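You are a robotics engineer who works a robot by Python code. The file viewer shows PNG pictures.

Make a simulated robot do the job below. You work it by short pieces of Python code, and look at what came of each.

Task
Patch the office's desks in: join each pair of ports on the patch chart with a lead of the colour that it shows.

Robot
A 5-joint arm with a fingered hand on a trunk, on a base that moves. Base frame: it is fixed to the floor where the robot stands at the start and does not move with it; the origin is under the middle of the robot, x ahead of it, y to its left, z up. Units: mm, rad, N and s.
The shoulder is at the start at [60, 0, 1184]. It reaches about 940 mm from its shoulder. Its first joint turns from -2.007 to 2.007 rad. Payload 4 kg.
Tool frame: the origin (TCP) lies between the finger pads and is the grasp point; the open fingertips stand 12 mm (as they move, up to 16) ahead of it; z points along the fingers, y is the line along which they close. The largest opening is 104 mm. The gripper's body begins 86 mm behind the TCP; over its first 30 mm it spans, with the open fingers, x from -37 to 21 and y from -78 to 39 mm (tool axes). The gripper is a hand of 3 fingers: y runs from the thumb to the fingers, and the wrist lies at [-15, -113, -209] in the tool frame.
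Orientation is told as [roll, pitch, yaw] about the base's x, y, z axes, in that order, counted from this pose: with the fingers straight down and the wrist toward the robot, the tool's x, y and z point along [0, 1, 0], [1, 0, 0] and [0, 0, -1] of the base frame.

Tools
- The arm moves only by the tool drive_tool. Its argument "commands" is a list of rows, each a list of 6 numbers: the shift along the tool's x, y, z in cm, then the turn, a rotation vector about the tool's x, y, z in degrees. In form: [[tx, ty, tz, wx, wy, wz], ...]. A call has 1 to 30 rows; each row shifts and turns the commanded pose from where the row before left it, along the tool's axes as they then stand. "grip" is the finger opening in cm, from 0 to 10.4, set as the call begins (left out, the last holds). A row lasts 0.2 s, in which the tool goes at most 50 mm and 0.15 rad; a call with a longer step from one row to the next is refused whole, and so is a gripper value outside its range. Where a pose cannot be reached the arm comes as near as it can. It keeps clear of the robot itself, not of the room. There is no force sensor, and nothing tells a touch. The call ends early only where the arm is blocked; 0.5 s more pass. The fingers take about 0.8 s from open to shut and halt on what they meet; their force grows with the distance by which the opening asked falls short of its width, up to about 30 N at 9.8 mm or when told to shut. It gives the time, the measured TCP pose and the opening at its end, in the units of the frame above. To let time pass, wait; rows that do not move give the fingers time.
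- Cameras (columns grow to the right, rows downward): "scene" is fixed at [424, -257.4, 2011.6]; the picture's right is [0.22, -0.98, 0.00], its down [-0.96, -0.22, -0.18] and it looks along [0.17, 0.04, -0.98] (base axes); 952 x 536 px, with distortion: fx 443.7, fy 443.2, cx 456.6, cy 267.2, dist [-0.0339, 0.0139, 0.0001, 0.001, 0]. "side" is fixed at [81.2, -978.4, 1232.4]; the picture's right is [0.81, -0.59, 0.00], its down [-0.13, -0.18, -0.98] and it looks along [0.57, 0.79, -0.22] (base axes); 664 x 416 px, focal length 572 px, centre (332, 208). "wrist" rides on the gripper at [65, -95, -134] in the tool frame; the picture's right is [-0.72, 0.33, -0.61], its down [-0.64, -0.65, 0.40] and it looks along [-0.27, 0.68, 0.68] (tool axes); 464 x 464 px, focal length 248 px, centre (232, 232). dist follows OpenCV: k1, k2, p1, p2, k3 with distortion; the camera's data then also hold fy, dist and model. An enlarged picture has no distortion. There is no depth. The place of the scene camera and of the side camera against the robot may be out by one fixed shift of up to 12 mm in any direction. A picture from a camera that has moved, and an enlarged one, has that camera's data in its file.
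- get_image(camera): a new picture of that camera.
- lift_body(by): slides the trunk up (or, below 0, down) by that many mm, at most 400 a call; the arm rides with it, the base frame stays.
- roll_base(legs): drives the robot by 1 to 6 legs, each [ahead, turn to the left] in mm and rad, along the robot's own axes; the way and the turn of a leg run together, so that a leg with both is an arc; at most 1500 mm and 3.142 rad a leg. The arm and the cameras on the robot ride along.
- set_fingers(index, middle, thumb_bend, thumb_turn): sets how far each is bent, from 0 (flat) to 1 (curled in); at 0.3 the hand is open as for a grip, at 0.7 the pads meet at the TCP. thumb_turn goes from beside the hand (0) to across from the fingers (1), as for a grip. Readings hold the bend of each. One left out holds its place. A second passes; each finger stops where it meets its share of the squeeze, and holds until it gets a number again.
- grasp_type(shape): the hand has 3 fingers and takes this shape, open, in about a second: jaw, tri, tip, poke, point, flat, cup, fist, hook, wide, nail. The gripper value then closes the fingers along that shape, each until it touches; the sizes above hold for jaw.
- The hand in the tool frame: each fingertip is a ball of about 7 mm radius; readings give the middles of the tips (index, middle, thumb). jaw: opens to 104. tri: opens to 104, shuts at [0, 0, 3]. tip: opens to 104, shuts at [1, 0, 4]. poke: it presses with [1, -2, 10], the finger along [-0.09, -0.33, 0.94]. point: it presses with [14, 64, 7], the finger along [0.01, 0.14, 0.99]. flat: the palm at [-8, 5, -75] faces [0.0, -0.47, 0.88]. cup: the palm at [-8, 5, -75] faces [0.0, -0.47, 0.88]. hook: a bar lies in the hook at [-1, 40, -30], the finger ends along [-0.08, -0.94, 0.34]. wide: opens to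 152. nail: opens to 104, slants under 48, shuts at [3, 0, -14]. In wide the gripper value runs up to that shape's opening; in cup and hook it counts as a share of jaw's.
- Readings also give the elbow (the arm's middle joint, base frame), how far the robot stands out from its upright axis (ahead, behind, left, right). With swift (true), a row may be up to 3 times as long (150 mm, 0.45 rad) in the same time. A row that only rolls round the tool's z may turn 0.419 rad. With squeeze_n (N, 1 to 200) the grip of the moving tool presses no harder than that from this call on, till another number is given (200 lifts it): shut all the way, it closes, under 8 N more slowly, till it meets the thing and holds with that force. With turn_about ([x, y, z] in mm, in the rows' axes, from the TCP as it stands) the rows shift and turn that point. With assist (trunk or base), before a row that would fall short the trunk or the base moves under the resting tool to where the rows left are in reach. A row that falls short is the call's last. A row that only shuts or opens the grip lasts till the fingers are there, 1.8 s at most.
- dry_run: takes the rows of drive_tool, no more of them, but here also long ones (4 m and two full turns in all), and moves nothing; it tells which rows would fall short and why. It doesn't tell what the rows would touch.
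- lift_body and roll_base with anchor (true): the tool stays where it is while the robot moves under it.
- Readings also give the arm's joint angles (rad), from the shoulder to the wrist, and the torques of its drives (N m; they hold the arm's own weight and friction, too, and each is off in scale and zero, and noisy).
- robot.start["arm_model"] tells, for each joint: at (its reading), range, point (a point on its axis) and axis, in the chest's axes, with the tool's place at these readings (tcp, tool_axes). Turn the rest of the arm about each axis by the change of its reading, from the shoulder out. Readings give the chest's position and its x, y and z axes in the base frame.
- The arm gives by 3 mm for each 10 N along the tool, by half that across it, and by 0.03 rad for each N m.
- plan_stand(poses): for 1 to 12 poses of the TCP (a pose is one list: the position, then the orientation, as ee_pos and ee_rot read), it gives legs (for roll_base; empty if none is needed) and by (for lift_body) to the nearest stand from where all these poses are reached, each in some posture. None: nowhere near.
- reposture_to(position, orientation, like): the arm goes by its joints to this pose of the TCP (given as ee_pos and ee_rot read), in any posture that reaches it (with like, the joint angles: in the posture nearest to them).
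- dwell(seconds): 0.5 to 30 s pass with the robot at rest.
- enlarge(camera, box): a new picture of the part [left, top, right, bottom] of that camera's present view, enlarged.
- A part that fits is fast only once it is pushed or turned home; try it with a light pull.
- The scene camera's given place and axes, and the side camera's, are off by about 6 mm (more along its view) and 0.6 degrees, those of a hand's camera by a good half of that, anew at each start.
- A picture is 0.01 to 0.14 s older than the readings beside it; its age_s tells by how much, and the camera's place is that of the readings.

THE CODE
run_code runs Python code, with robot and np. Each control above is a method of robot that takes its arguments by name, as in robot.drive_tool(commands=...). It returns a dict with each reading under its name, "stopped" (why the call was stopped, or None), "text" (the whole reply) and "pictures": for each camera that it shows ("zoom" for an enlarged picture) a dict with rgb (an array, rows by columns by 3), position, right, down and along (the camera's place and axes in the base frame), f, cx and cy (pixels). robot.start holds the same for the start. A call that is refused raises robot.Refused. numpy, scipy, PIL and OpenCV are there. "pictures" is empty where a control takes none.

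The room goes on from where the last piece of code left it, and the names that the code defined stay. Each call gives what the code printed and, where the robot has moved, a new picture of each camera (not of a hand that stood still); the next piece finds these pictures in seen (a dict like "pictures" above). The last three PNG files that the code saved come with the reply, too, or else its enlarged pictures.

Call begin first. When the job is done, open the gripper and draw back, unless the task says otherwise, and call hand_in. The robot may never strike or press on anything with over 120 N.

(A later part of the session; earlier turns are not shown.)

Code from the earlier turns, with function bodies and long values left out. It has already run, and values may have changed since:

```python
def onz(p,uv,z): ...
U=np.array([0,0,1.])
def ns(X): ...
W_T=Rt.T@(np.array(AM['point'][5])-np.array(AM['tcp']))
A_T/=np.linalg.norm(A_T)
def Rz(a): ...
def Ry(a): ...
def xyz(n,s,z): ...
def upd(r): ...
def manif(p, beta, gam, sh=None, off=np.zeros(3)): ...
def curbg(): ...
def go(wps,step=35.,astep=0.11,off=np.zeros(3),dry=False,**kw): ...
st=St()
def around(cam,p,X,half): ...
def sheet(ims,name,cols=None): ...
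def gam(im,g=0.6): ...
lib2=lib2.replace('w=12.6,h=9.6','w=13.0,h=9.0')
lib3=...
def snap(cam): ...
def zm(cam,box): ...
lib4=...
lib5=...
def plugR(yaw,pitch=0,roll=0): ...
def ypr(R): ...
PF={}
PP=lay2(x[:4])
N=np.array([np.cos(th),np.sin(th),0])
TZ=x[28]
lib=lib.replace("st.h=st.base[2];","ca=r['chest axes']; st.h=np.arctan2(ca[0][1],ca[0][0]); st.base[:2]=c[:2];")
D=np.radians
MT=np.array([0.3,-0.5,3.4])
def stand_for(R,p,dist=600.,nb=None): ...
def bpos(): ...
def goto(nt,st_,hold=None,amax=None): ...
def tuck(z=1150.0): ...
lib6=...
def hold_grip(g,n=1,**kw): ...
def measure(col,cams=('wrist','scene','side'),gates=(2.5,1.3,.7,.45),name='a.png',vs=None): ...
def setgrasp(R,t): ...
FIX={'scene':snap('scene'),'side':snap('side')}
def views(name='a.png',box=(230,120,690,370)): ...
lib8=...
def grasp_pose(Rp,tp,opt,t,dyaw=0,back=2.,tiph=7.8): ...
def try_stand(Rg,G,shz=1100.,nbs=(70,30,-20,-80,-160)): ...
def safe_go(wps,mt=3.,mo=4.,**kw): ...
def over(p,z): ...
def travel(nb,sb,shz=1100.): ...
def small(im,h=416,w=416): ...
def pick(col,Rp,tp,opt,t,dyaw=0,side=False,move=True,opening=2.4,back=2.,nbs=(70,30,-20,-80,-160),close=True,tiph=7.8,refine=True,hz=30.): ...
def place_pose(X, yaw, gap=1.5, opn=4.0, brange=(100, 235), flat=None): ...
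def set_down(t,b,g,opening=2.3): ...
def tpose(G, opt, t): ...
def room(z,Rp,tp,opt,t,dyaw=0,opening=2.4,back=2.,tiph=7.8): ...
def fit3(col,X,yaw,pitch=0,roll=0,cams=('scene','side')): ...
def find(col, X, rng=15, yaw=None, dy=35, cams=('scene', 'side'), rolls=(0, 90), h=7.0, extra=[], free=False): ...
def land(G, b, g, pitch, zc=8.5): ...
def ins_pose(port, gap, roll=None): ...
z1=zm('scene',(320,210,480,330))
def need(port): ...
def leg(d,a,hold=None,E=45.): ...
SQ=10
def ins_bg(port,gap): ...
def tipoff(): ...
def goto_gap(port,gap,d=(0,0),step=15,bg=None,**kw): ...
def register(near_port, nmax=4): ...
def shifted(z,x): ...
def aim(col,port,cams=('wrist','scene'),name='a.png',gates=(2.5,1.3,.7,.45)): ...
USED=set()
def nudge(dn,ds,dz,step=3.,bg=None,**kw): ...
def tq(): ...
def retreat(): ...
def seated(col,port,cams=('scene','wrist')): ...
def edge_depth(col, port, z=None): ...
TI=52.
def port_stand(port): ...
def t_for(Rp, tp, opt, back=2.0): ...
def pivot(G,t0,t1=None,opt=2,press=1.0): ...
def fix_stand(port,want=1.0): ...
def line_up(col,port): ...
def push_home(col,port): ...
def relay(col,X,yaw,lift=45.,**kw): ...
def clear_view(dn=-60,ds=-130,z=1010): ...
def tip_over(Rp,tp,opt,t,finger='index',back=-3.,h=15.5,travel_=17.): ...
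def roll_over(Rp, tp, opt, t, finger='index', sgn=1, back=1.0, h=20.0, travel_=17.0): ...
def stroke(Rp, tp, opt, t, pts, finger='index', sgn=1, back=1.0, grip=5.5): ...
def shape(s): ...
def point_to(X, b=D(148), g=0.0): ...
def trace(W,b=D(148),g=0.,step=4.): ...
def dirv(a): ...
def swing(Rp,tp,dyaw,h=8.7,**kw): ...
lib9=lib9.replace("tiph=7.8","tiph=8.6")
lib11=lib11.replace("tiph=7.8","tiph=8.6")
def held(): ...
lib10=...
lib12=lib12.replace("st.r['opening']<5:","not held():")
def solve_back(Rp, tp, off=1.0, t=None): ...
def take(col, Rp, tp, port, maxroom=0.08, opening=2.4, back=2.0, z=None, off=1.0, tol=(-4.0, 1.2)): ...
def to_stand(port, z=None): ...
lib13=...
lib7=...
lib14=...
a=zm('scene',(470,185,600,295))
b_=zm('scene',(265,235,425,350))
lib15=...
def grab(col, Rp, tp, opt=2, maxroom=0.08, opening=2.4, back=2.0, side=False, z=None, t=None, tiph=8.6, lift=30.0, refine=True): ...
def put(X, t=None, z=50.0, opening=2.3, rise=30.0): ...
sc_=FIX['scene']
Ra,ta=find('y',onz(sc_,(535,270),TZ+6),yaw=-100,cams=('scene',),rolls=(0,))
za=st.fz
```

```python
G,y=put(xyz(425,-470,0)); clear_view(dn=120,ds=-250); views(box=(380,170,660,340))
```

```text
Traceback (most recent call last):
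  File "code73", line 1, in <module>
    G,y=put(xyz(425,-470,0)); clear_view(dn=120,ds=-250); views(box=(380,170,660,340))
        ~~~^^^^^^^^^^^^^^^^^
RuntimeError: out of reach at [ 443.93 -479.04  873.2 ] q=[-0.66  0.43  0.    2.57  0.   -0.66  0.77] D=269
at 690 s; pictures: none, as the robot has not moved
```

```python
lib15+=r'''
def shoulder(z):
    if abs(z-st.sh[2])>10:
        r=upd(robot.lift_body(by=float(z-st.sh[2]),anchor=True))
        if 'cut short' in r['text']: print('lift cut short',st.sh[2])
'''
exec(lib15); p0=st.p.copy(); shoulder(1260); print(st.p-p0)
G,y=put(xyz(425,-470,0)); clear_view(dn=120,ds=-250); views(box=(380,170,660,340))
```

```text
[-0.5 -0.6 -1.4]
at 704 s; pictures: scene, wrist, side, a.png
```

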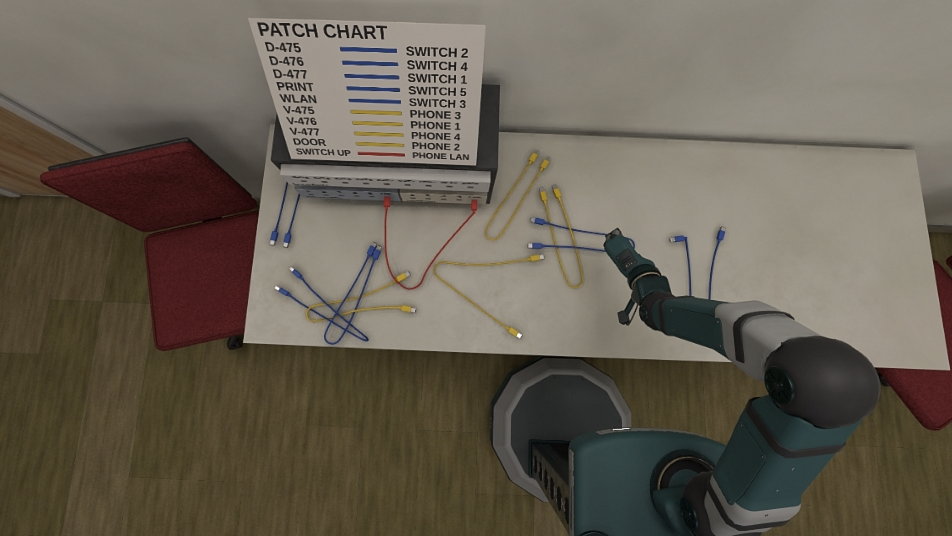

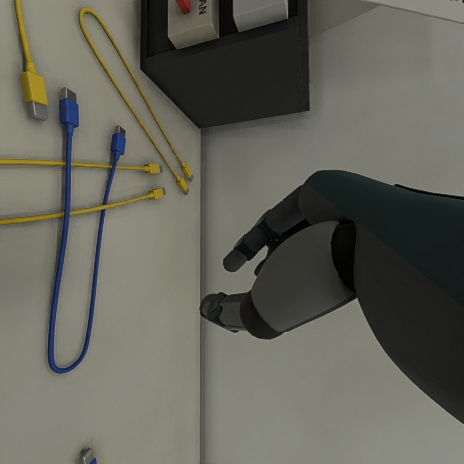

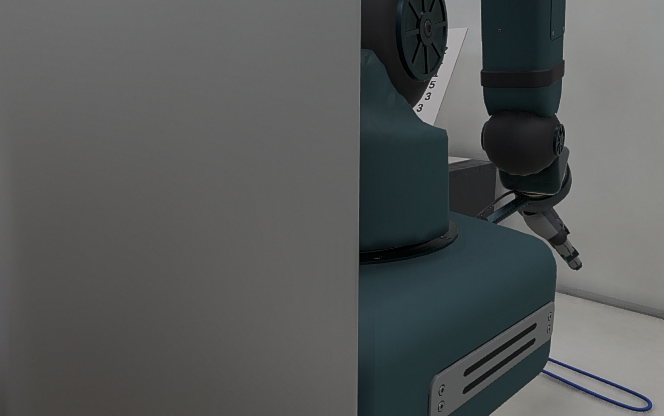

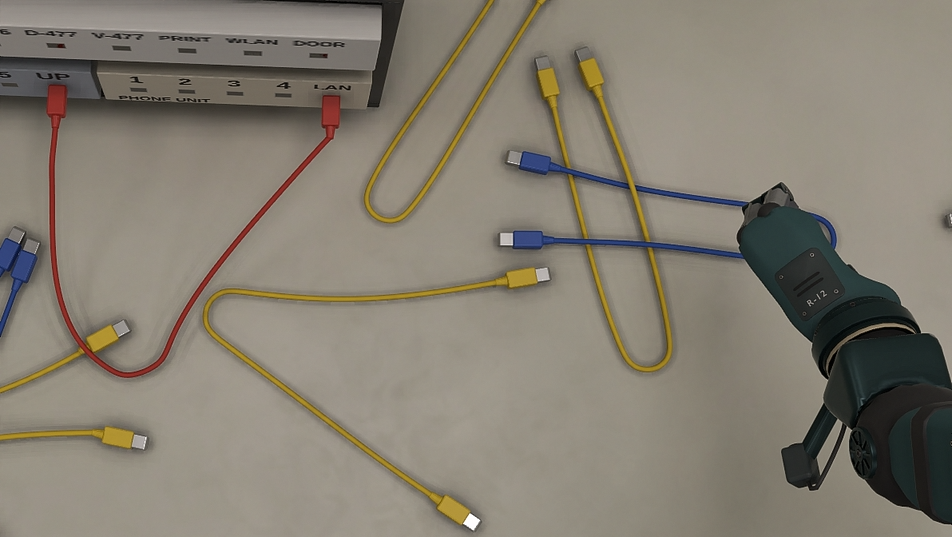

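```python
Ra,ta=find('y',onz(sc_,(535,258),TZ+6),yaw=-86,cams=('scene',),rolls=(0,)); shoulder(1180)
grab('y',Ra,ta,2,opening=2.3,lift=30); G,y=put(xyz(610,-440,0),t=TI+2); print(y)
clear_view(dn=0,ds=-200); Ra,ta=find('y',G,rng=20,yaw=y,dy=60,cams=('scene','wrist')); sheet(st.gims+st.fims,'a.png',2); print(solve_back(Ra,ta,2.0))
```

```text
found y [ 622.44 -540.73  825.91] ypr [-78.65  -1.75   0.71] det 0.95 n [161] score 150
t -8.0 left over 0.6
room [0.0, 0.0, 0.29, 0.0]
yawerr 0.6 wrist refit [-0.33 -0.28 -0.07] -0.32953220133578043 108
at grasp err [0.34 0.12 2.07]
plug [ 623.8 -539.8  857. ] ypr [-76.7  -0.5  -2.4] in tool [-1.5  0.2  5.4] ([110], [0.11])
-5.856041829761744
found y [ 615.11 -444.04  826.36] ypr [-51.4    0.55   1.47] det 0.96 n [136, 189] score 296
(np.float64(-300.0), np.float64(34.12861506843525))
at 731 s; pictures: scene, wrist, side, a.png
```

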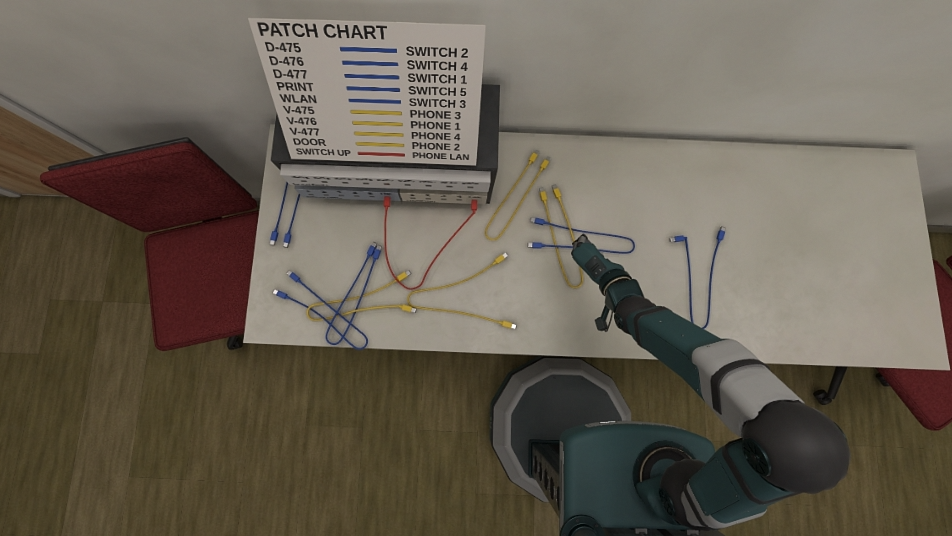

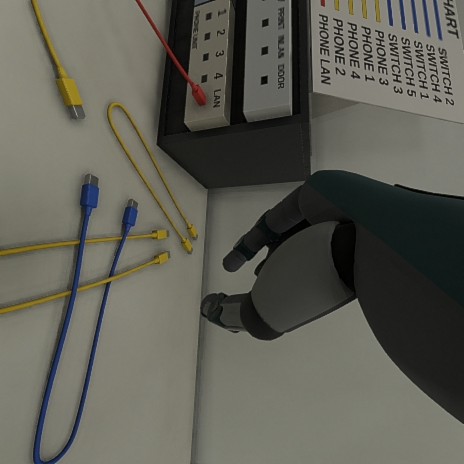

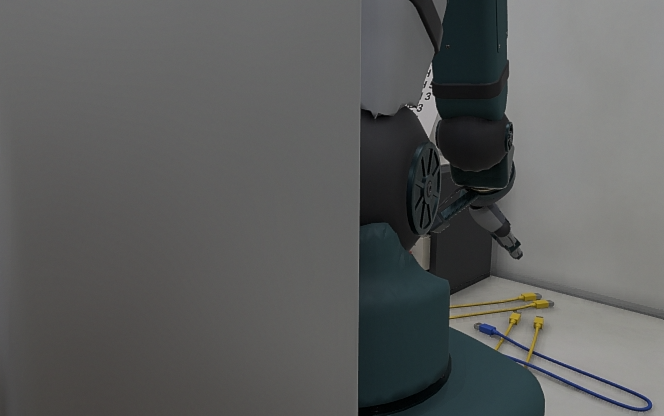

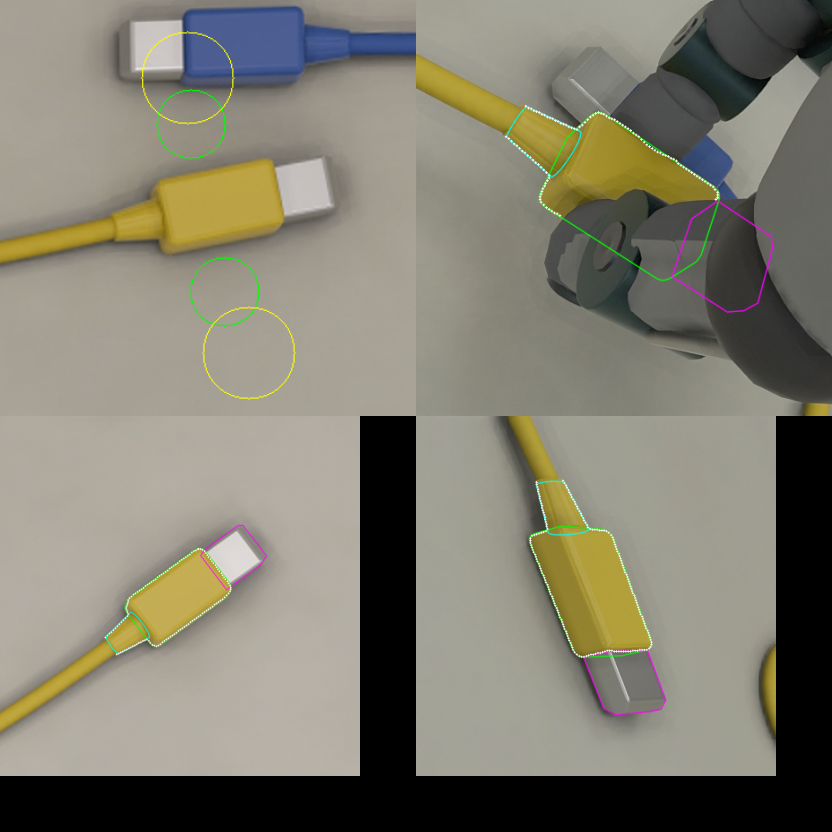

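```python
lib15+=r'''
def take_any(col,Rp,tp,port,off=2.0,z=None,nbs=(70,30,-20,-80,-160),**kw):
    z=z or st.fz; r_=solve_back(Rp,tp,off)
    if r_ is None or not -2<r_[1]<0.8 or r_[0]<-200:
        Rg,G=grasp_pose(Rp,tp,2,TI,-off); o=try_stand(Rg,G,shz=1130,nbs=nbs); assert o,'no stand'; print({k:np.round(v).tolist() for k,v in o.items()})
        travel(min(o['nb'],45),stand_for(Rg,G-Rg@MT,nb=min(o['nb'],45))[1],1130)
    take(col,Rp,tp,port,z=z,off=off,**kw)
def ride(port,hold,amax=58):
    safe_go([(over(st.p,max(st.p[2],min(hold[2],TZ+110))),None,None),(hold,None,None)],step=15)
    Rh,t,Rp=ins_pose(port,0); Rh=Rz(D(0.5))@Rh; nb,sb,k=stand_for(Rh,t-Rh@st.gt,nb=70); s0=port_stand(port)[1]; sb=max(sb,s0-55)
    goto(nb,sb,hold=st.p.copy(),amax=D(amax)); assert held()
'''
exec(lib15)
take_any('y',Ra,ta,'P1'); ride('P1',xyz(620,-330,985)); measure('y',cams=('wrist','scene')); need('P1')
```

```text
{'nb': 70, 'sb': -332.0, 'D': 342.0, 'az': -10.0, 'b': 119.0, 'g': -65.0, 'cl': [6.0, 107.0]}
base shift, yaw left (np.float64(-4.0), np.float64(-0.009601068990182069))
room [0.0, 0.0, 0.0, 0.0]
yawerr -2.1 wrist refit [ 0.25  0.05 -0.56] -0.5565119936878631 169
at grasp err [-1.03 -0.    1.28]
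opening 9.6 25.3
plug [ 613.9 -444.3  856.4] ypr [-53.9  -0.1  -2.4] in tool [ 1.4 -0.8  5.9] ([79, 55], [0.14, 0.12])
need az 45.1 b 117.6 g -63.0 stand [  70. -777.  635.]
plug [ 661.2 -332.   980.6] ypr [ -4.5 -18.2  -1.6] in tool [ 0.4 -1.1  7.1] ([102, 72], [0.16, 0.14])
need az 57.1 b 128.2 g -46.6 stand [   70. -1110.   923.]
at 838 s; pictures: scene, wrist, side, b.png, a.png
```

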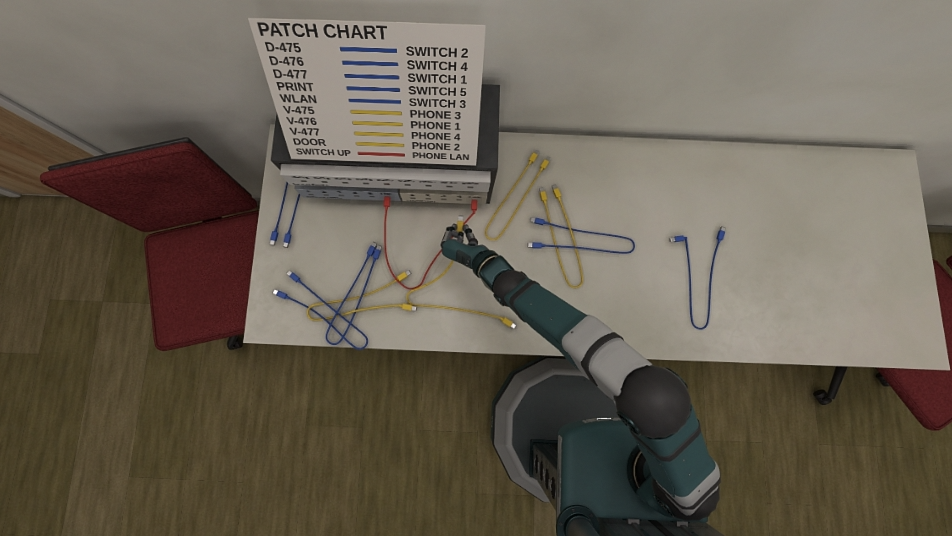

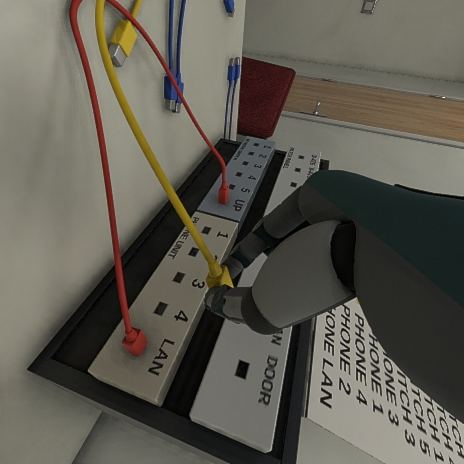

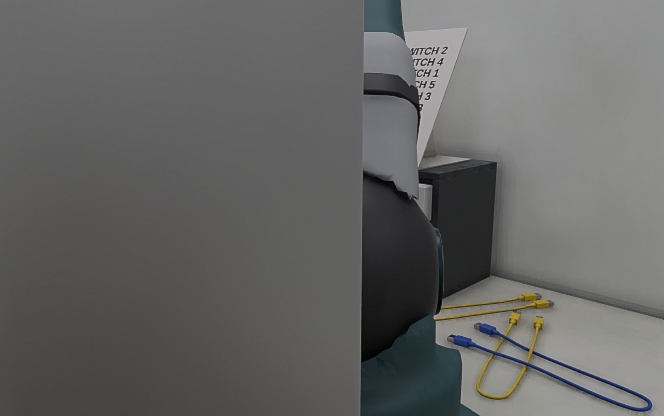

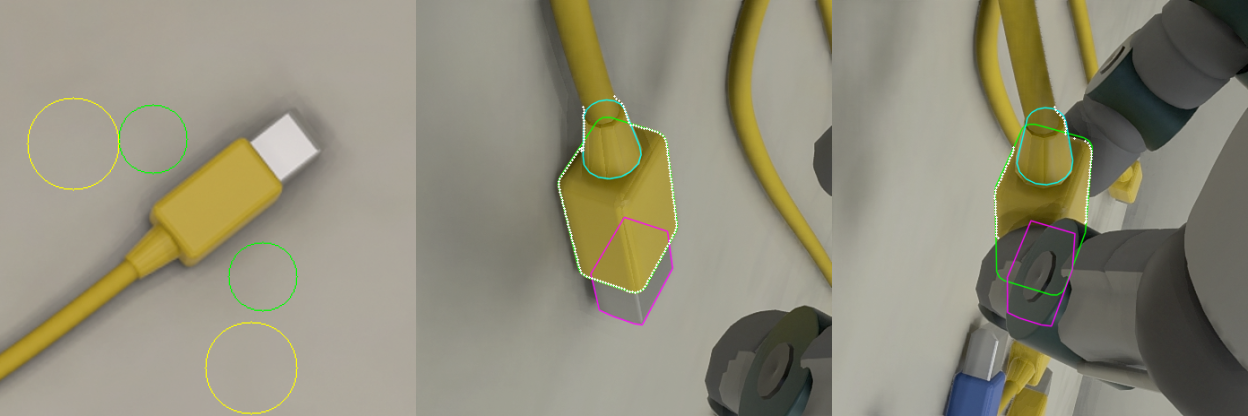

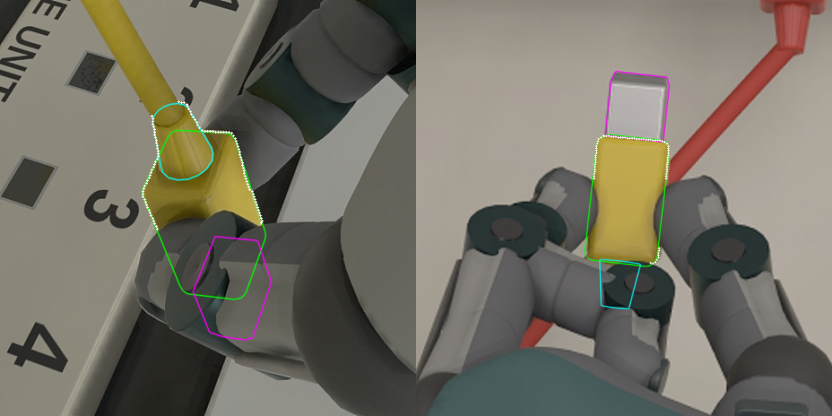

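```python
lib16=r'''
def teff(): x=st.gR[:,0]; return np.degrees(np.arctan2(x[2],-x[0]))
def gRv():
    # the seat of the plug once it is levered back about the pinch line
    te=teff(); return st.gR if te>=TI-2.5 else Ry(D(TI-te))@st.gR
def ins_pose(port,gap,roll=None):
    G=gRv(); Rp=min([plugR(0,0,r) for r in (0,np.pi)],key=lambda Rp:(Rp@G.T@A_T)[2]); return Rp@G.T,PP[port]-N*(gap+26.),Rp
def yaw_here(port):
    b,g=ins_bg(port,0); R,_,_=manif(PP[port]-26*N,b,g,off=st.gt); return ypr(R@gRv())[0],np.linalg.norm(PP[port]-11*N-R@st.gt+R@W_T-st.sh)
def fix_stand(port,want=0.5,tol=2.0):
    Rh,t,Rp=ins_pose(port,0); Rh=Rz(D(want))@Rh
    while stand_for(Rh,t+15*N-Rh@st.gt,nb=70)[2]>676: want-=0.5; Rh=Rz(D(-0.5))@Rh
    nb,sb,k=stand_for(Rh,t-Rh@st.gt,nb=70); y,far=yaw_here(port)
    print('t_eff %.1f; yaw at port from here %.1f, best %.1f, stand s %.0f, reach %.0f'%(teff(),y,want,sb,far))
    if want<-4: raise RuntimeError('grip too skew')
    if abs(y-want)>tol or far>686 or y<-4.2: goto(nb,sb,hold=st.p.copy(),amax=D(50)); return True
def line_up(col,port):
    shoulder(PP[port][2]+165); goto_gap(port,45,step=20,d=(0,6)); goto_gap(port,12); e,a=aim(col,port,name=None); y,far=yaw_here(port)
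    if abs(y-0.5)>2.8 or far>686:
        goto_gap(port,65); fix_stand(port); goto_gap(port,12); e,a=aim(col,port,name=None)
    _,b,g=curbg(); b1,g1=ins_bg(port,0)
    if max(abs(b-b1),abs(g-g1))>D(1.8): goto_gap(port,10); e,a=aim(col,port,name=None)
    for i in range(6):
        dz=max(0,-a[1])*0.03; e=e-[0,0,dz]
        if e[0]>-3.3 and abs(e[1])<0.5 and abs(e[2])<(0.6 if st.nreg else 0.9): break
        tgt=-4.5 if (e[0]<-7 or np.hypot(e[1],e[2])>1.5) else -2.0
        nudge(tgt-e[0] if e[0]<tgt else 0,-e[1]*0.9,-e[2]*(0.9 if st.nreg else 0.6),step=2.5); e,a=aim(col,port,name=None)
    else: sheet(st.ims,'a.png'); raise RuntimeError('not lined up')
    if abs(a[0])>5 or a[1]>3.5 or a[1]<-25 or abs((a[2]+90)%180-90)>4: sheet(st.ims,'a.png'); raise RuntimeError('angles')
    st.e=e; st.a=a; st.i0=st.ims; st.q0=tq()[0]
def enter(col,port):
    e,a=st.e,st.a
    if a[1]<-4:
        nudge(3.4-e[0],-e[1]*0.7,-e[2]*0.7,step=1.5); e,a=aim(col,port,name=None)
        if e[0]<1.5: sheet(st.i0+st.ims,'a.png',2); raise RuntimeError('tip did not enter')
        up=-ns(st.plug[1]-PP[port])[2]+0.5; piv=st.p+st.R@MT; nudge(1.5,0,up,step=1.5)
        Q=Ry(D(-a[1]*0.9)); st.gt=MT+Q@(st.gt-MT); st.gR=Q@st.gR; e,a=aim(col,port,name=None,gates=(3.5,2,1,.6,.45))
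    else:
        nudge(4.5-e[0],-e[1]*0.7-0.2,-e[2]*0.7,step=1.5); e,a=aim(col,port,name=None)
    print(' J1 %.1f'%(tq()[0]-st.q0)); st.e=e
    if e[0]<1.8 or abs(a[1])>7 or abs(e[1])>1.3 or abs(e[2])>1.7: sheet(st.i0+st.ims,'a.png',2); raise RuntimeError('did not enter')
def push_home(col,port):
    e=st.e; q0=st.q0
    for i in range(7):
        c=ns(st.plug[1]-PP[port]); first=i==0
        nudge(min(5.5,15.6-e[0]),-0.8*(c[1]+0.2)-(0.4 if first else 0),-0.6*(c[2]-0.1),step=1.5,**(dict(grip=0,squeeze_n=16) if first else {})); d0=e[0]
        e,a=aim(col,port,name=None); st.e=e; f=tq()[0]-q0; ed=edge_depth(col,port,st.vs[1])[0]; print(' J1 %.1f edge %.1f'%(f,ed))
        if ed>-0.25 and e[0]>12.3: break
        if f>12 or (e[0]-d0<0.4 and f>9): sheet(st.i0+st.ims,'a.png',2); raise RuntimeError('stuck')
    else: raise RuntimeError('not home')
    nudge(0.8,0,0); f=tq()[0]-q0; nudge(-(f*0.8+3.6),0.8,0,step=1.5); print(' pull J1 %.1f edge %.1f'%(tq()[0]-q0,edge_depth(col,port)[0]))
    nudge(1.6,0,0); hold_grip(2.2,2,squeeze_n=SQ); retreat(); st.holding=False; USED.add(port)
    z=around('scene',FIX['scene'],PP[port]-N*12,20); print(port,'edge after release %.1f'%edge_depth(col,port,z)[0]); sheet(st.i0+[small(z)],'a.png')
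'''
exec(lib16); x=gRv()[:,0]; print(teff(),np.degrees(np.arctan2(x[2],-x[0])))
safe_go([(xyz(665,-240,945),None,None)],step=15); measure('y',cams=('wrist','scene'),name=None); fix_stand('P1'); line_up('y','P1'); sheet(st.ims,'a.png')
```

```text
34.716897939955516 52.00000000000001
plug [ 671.3 -240.6  939.2] ypr [  0.9 -19.7  -2.8] in tool [0.  0.1 7. ] ([100, 77], [0.13, 0.13])
t_eff 33.2; yaw at port from here -1.4, best 0.5, stand s -815, reach 635
tip [-11.33  -0.11   1.47] ypr [ -0.4 -21.9   2.2] reg 4 ([99, 68], [0.22, 0.09])
tip [-3.62  0.43  0.02] ypr [ -0.3 -22.7   2.3] reg 4 ([78, 73], [0.19, 0.09])
tip [-2.37 -0.06  1.42] ypr [ -0.6 -21.7   2. ] reg 4 ([92, 69], [0.17, 0.09])
tip [-2.32 -0.64  0.48] ypr [ -1.1 -22.    2.2] reg 4 ([92, 69], [0.16, 0.07])
tip [-2.45 -0.23  0.35] ypr [ -0.7 -21.9   1.9] reg 4 ([93, 69], [0.17, 0.1])
at 847 s; pictures: scene, wrist, side, a.png
```

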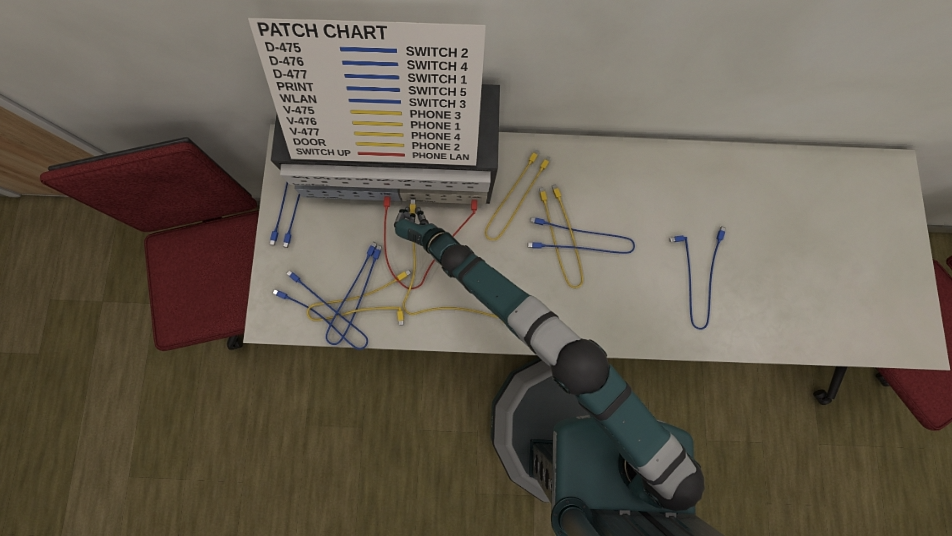

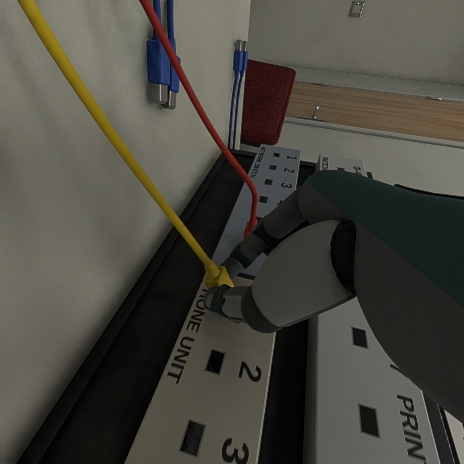

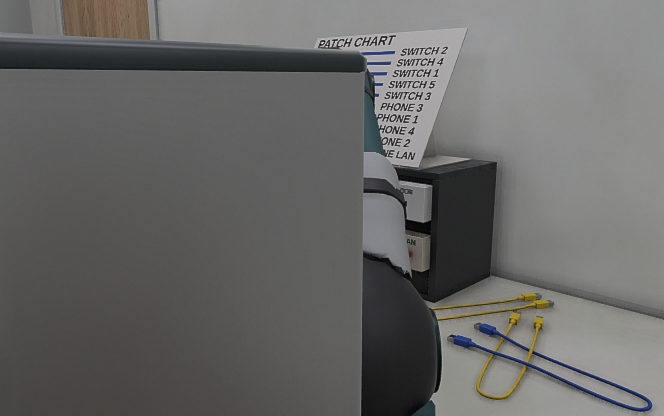

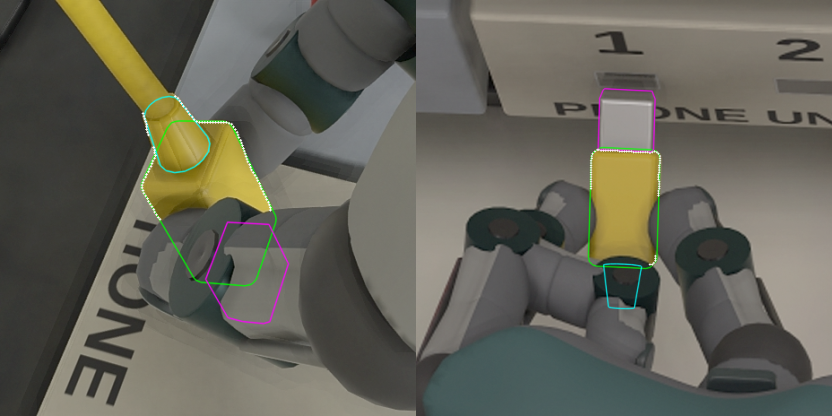

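```python
enter('y','P1'); sheet(st.ims,'a.png')
```

```text
tip [ 1.91 -0.24  0.7 ] ypr [ -2.  -22.3   0.4] reg 4 ([97, 69], [0.18, 0.12])
tip [ 3.63 -0.15  0.3 ] ypr [-1.4 -4.   1.9] reg 4 ([91, 62], [0.11, 0.13])
 J1 2.3
at 850 s; pictures: scene, wrist, side, a.png
```

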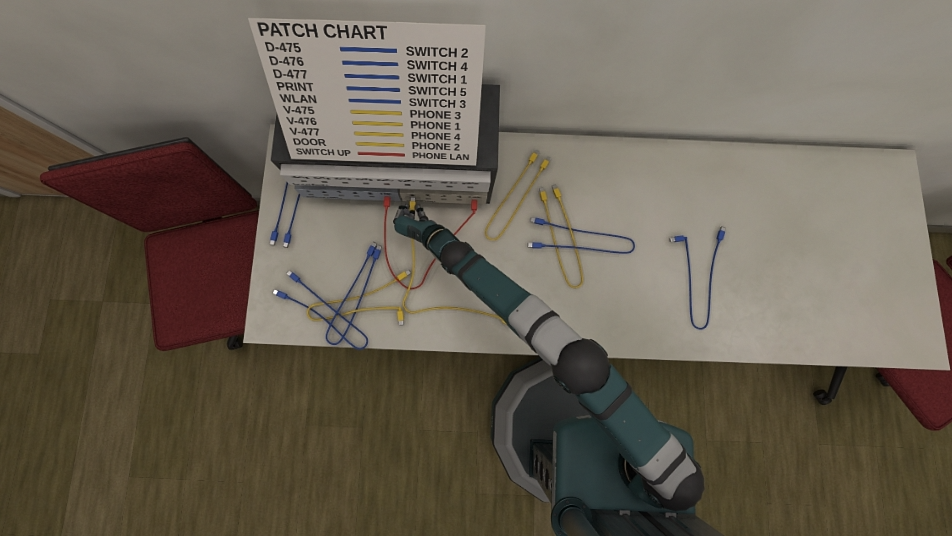

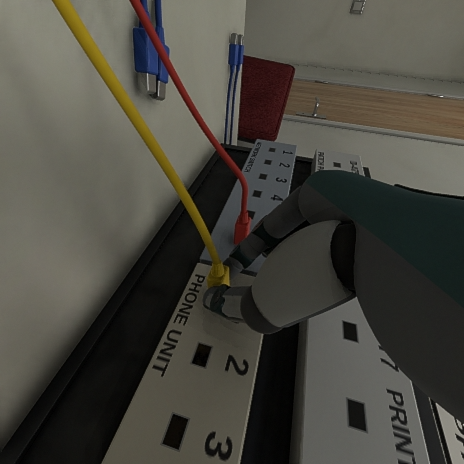

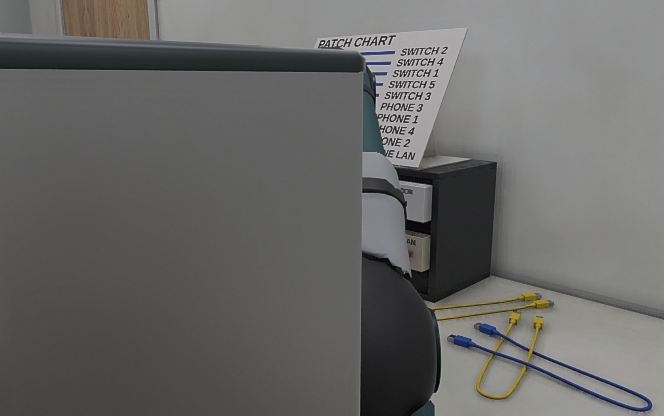

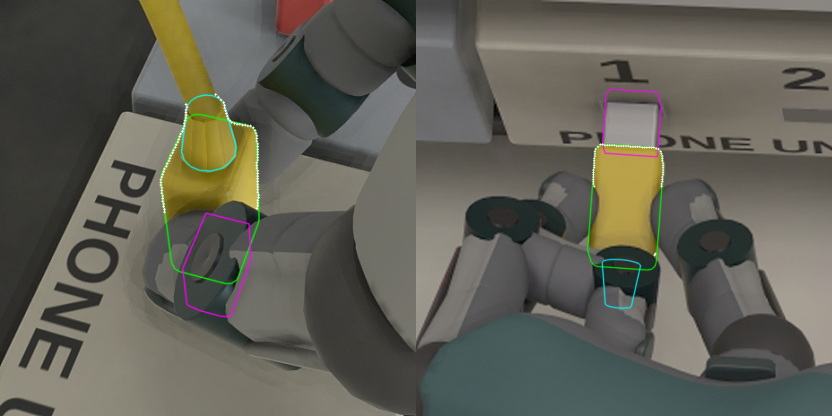

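```python
push_home('y','P1'); clear_view(dn=0,ds=-450); views('b.png',box=(250,170,600,365))
```

```text
tip [5.41 0.36 0.27] ypr [ 3.8 -4.6 -1.7] reg 4 ([90, 52], [0.11, 0.13])
 J1 2.6 edge -8.7
tip [8.74 0.05 0.12] ypr [-0.7 -0.   3.2] reg 4 ([89, 55], [0.1, 0.11])
 J1 7.2 edge -4.6
tip [13.61 -0.22  0.28] ypr [-1.3 -0.1  4.2] reg 4 ([93, 51], [0.12, 0.14])
 J1 8.3 edge 0.4
 pull J1 -3.0 edge 0.2
P1 edge after release 0.2
at 863 s; pictures: scene, wrist, side, a.png, b.png
```

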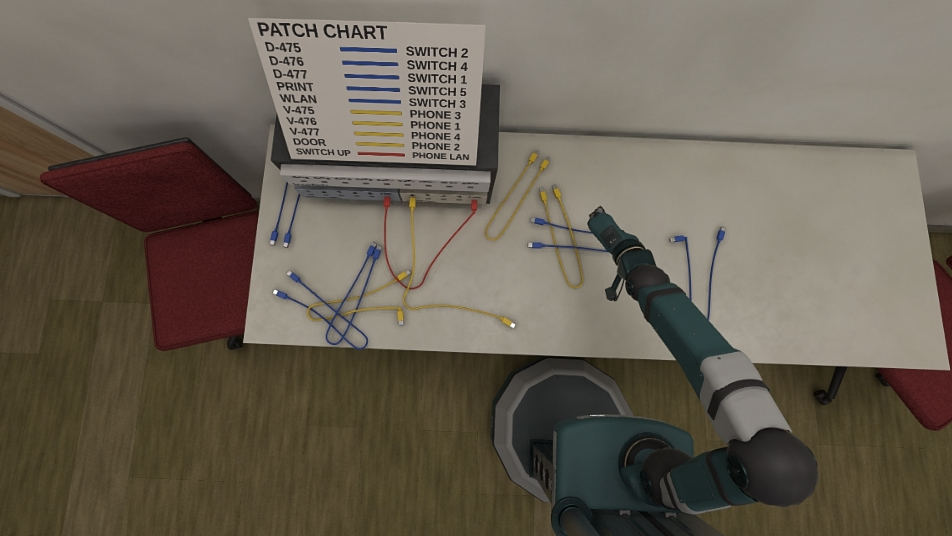

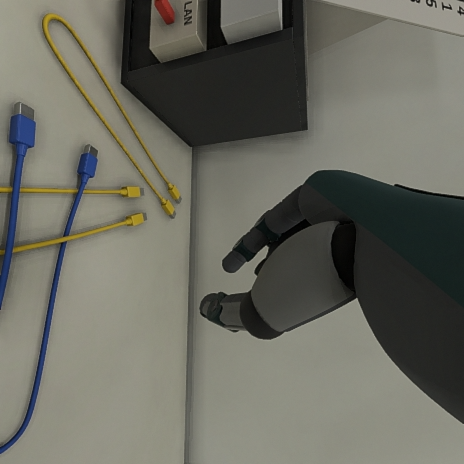

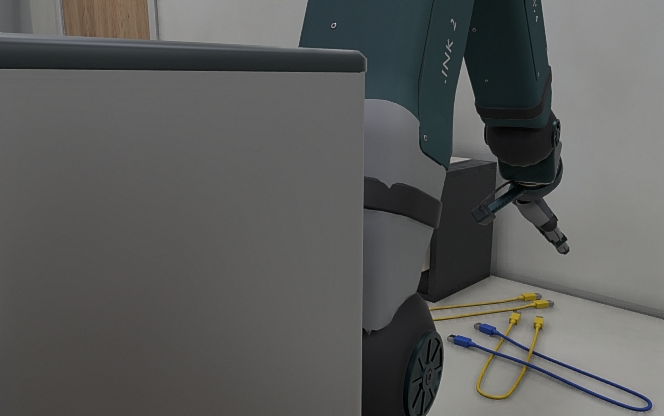

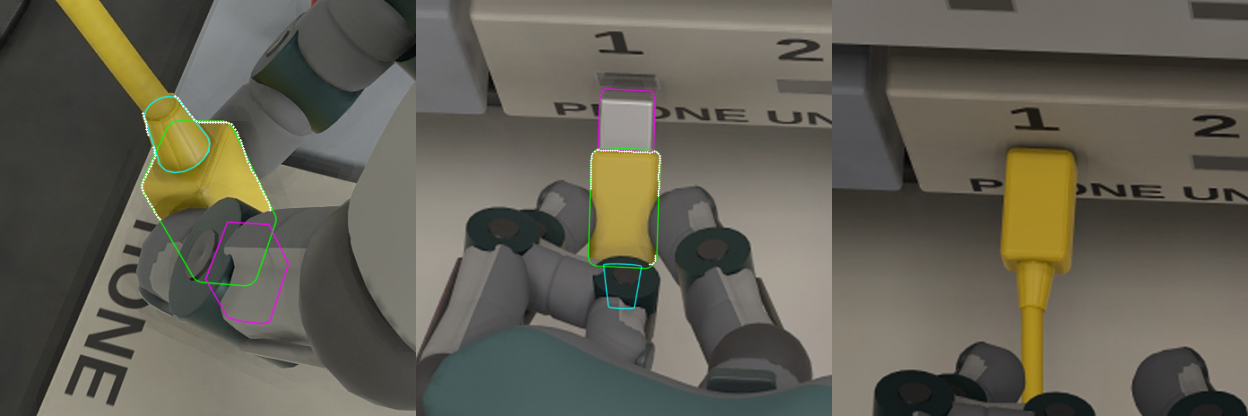

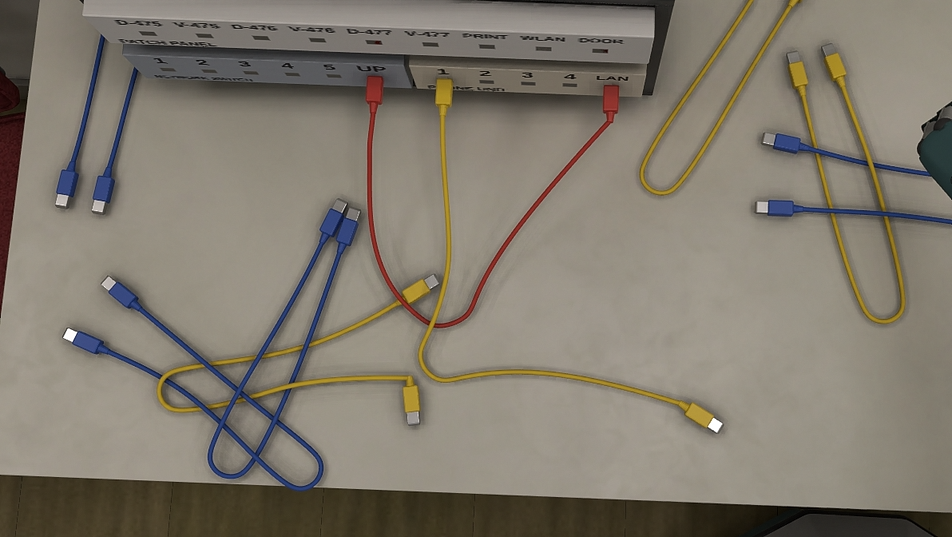

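```python
SQ=13
Ra,ta=find('y',PF['Y3a'][1],yaw=-31,cams=('scene',),rolls=(0,)); take_any('y',Ra,ta,'P2',opening=2.3)
go([(st.p+U*65,None,None)],step=15); measure('y',cams=('wrist',),name=None); sheet(st.ims+[small(gam(around('wrist',snap('wrist'),st.p,110)))],'a.png')
```

```text
found y [ 915.8  -533.42  825.91] ypr [-30.08  -2.95   0.57] det 0.93 n [138] score 127
{'nb': 70, 'sb': -666.0, 'D': 623.0, 'az': 12.0, 'b': 119.0, 'g': -65.0, 'cl': [6.0, 25.0]}
base shift, yaw left (np.float64(-10.0), np.float64(0.007359923847676421))
room [0.0, 0.0, 0.0, 0.47]
yawerr -2.0 wrist refit [1.41 0.57 0.05] -1.0761168463699882 179
at grasp err [ 0.16 -1.07 -0.06]
opening 9.9 25.0
plug [ 915.2 -533.4  856. ] ypr [-31.6  -1.   -0.5] in tool [1.8 0.2 5.4] ([95, 60], [0.11, 0.14])
need az 43.8 b 120.0 g -63.1 stand [  70. -792.  624.]
plug [ 915.8 -533.2  920.7] ypr [-31.5  -2.7  -1.3] in tool [ 1.  -0.2  5.3] ([96], [0.13])
at 891 s; pictures: scene, wrist, side, b.png, a.png
```

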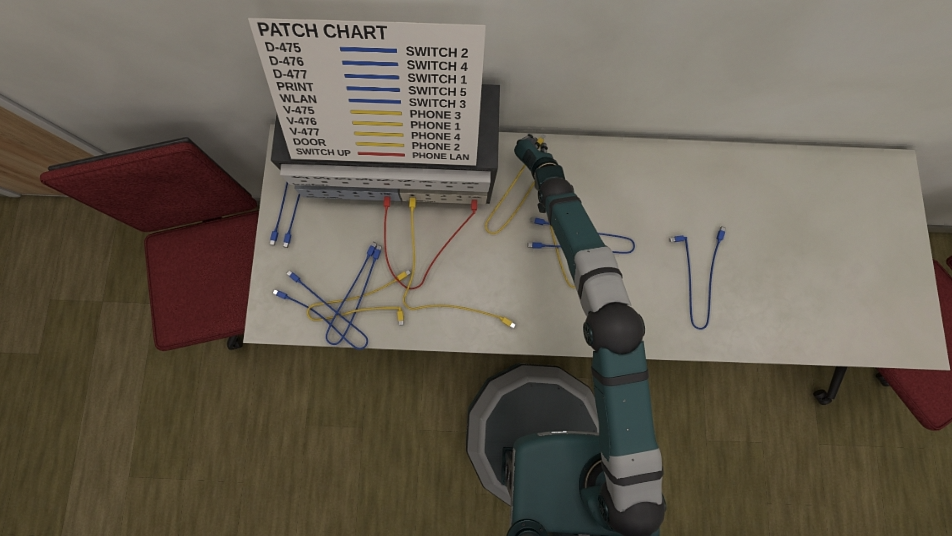

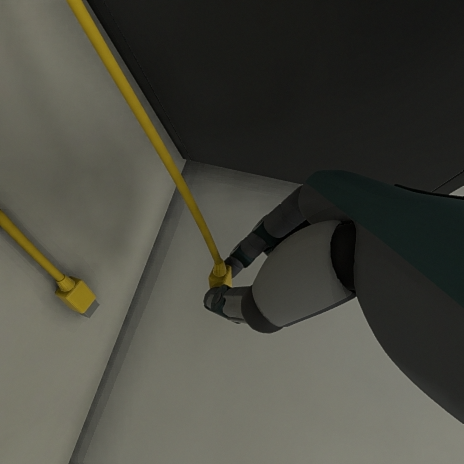

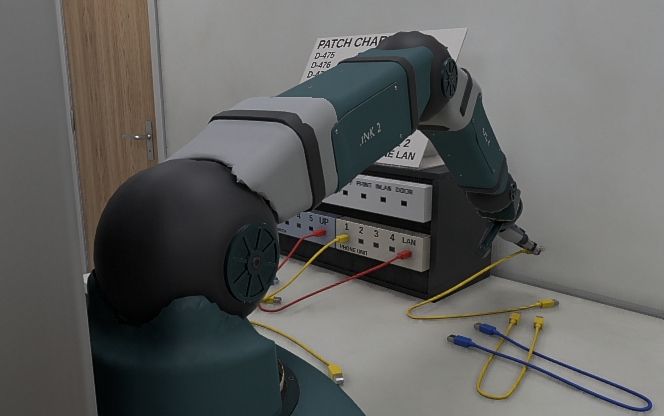

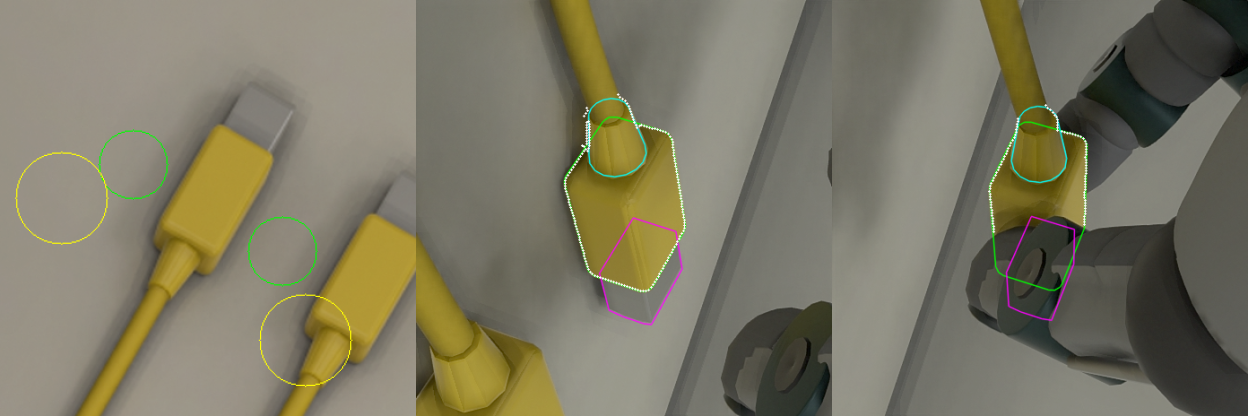

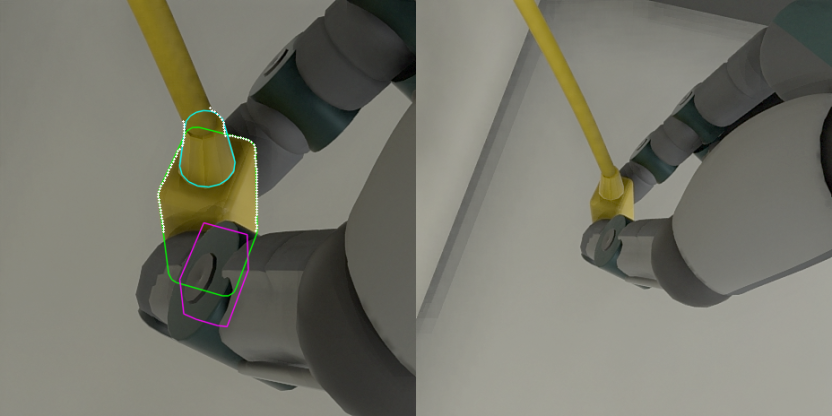

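```python
safe_go([(xyz(790,-505,945),None,None),(xyz(700,-470,955),None,None)],step=12); measure('y',cams=('wrist','scene'),name=None)
ride('P2',xyz(690,-440,958),amax=60); z1=zm('scene',(380,140,620,340))
safe_go([(xyz(690,-370,962),None,None),(xyz(680,-265,950),None,None)],step=12); measure('y',cams=('wrist','scene'),name=None); fix_stand('P2'); line_up('y','P2'); sheet([small(z1,416,500)]+st.ims,'a.png')
```

```text
Traceback (most recent call last):
  File "code81", line 1, in <module>
    safe_go([(xyz(790,-505,945),None,None),(xyz(700,-470,955),None,None)],step=12); measure('y',cams=('wrist','scene'),name=None)
    ~~~~~~~^^^^^^^^^^^^^^^^^^^^^^^^^^^^^^^^^^^^^^^^^^^^^^^^^^^^^^^^^^^^^^^^^^^^^^^
RuntimeError: clearance [120.7    3.08] at [ 790. -505.  945.]
at 891 s; pictures: none, as the robot has not moved
```

```python
safe_go([(xyz(790,-530,945),None,None),(xyz(700,-490,955),None,None)],step=12); measure('y',cams=('wrist','scene'),name=None)
ride('P2',xyz(690,-440,958),amax=60); z1=zm('scene',(380,140,620,340))
safe_go([(xyz(690,-370,962),None,None),(xyz(680,-265,950),None,None)],step=12); measure('y',cams=('wrist','scene'),name=None); fix_stand('P2'); line_up('y','P2'); sheet([small(z1,416,500)]+st.ims,'a.png')
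```

```text
plug [ 701.9 -492.1  952.4] ypr [-25.8  -4.6  -1.6] in tool [ 0.8 -0.5  5.6] ([99, 57], [0.12, 0.1])
plug [ 683.5 -266.7  944.6] ypr [  5.1 -10.   -0.1] in tool [ 1.9 -0.9  4.8] ([74, 59], [0.11, 0.08])
t_eff 40.2; yaw at port from here 4.6, best 0.5, stand s -742, reach 649
tip [-11.35  -0.11   4.01] ypr [ -0.8 -21.1  -2.2] reg 3 ([74, 68], [0.22, 0.14])
t_eff 31.5; yaw at port from here -2.8, best 0.5, stand s -804, reach 584
Traceback (most recent call last):
  File "code82", line 3, in <module>
    safe_go([(xyz(690,-370,962),None,None),(xyz(680,-265,950),None,None)],step=12); measure('y',cams=('wrist','scene'),name=None); fix_stand('P2'); line_up('y','P2'); sheet([small(z1,416,500)]+st.ims,'a.png')
                                                                                                                                                    ~~~~~~~^^^^^^^^^^
RuntimeError: lost on the way
at 994 s; pictures: scene, wrist, side, 1229_zoom.png, 1231_zoom.png, 1232_zoom.png
```

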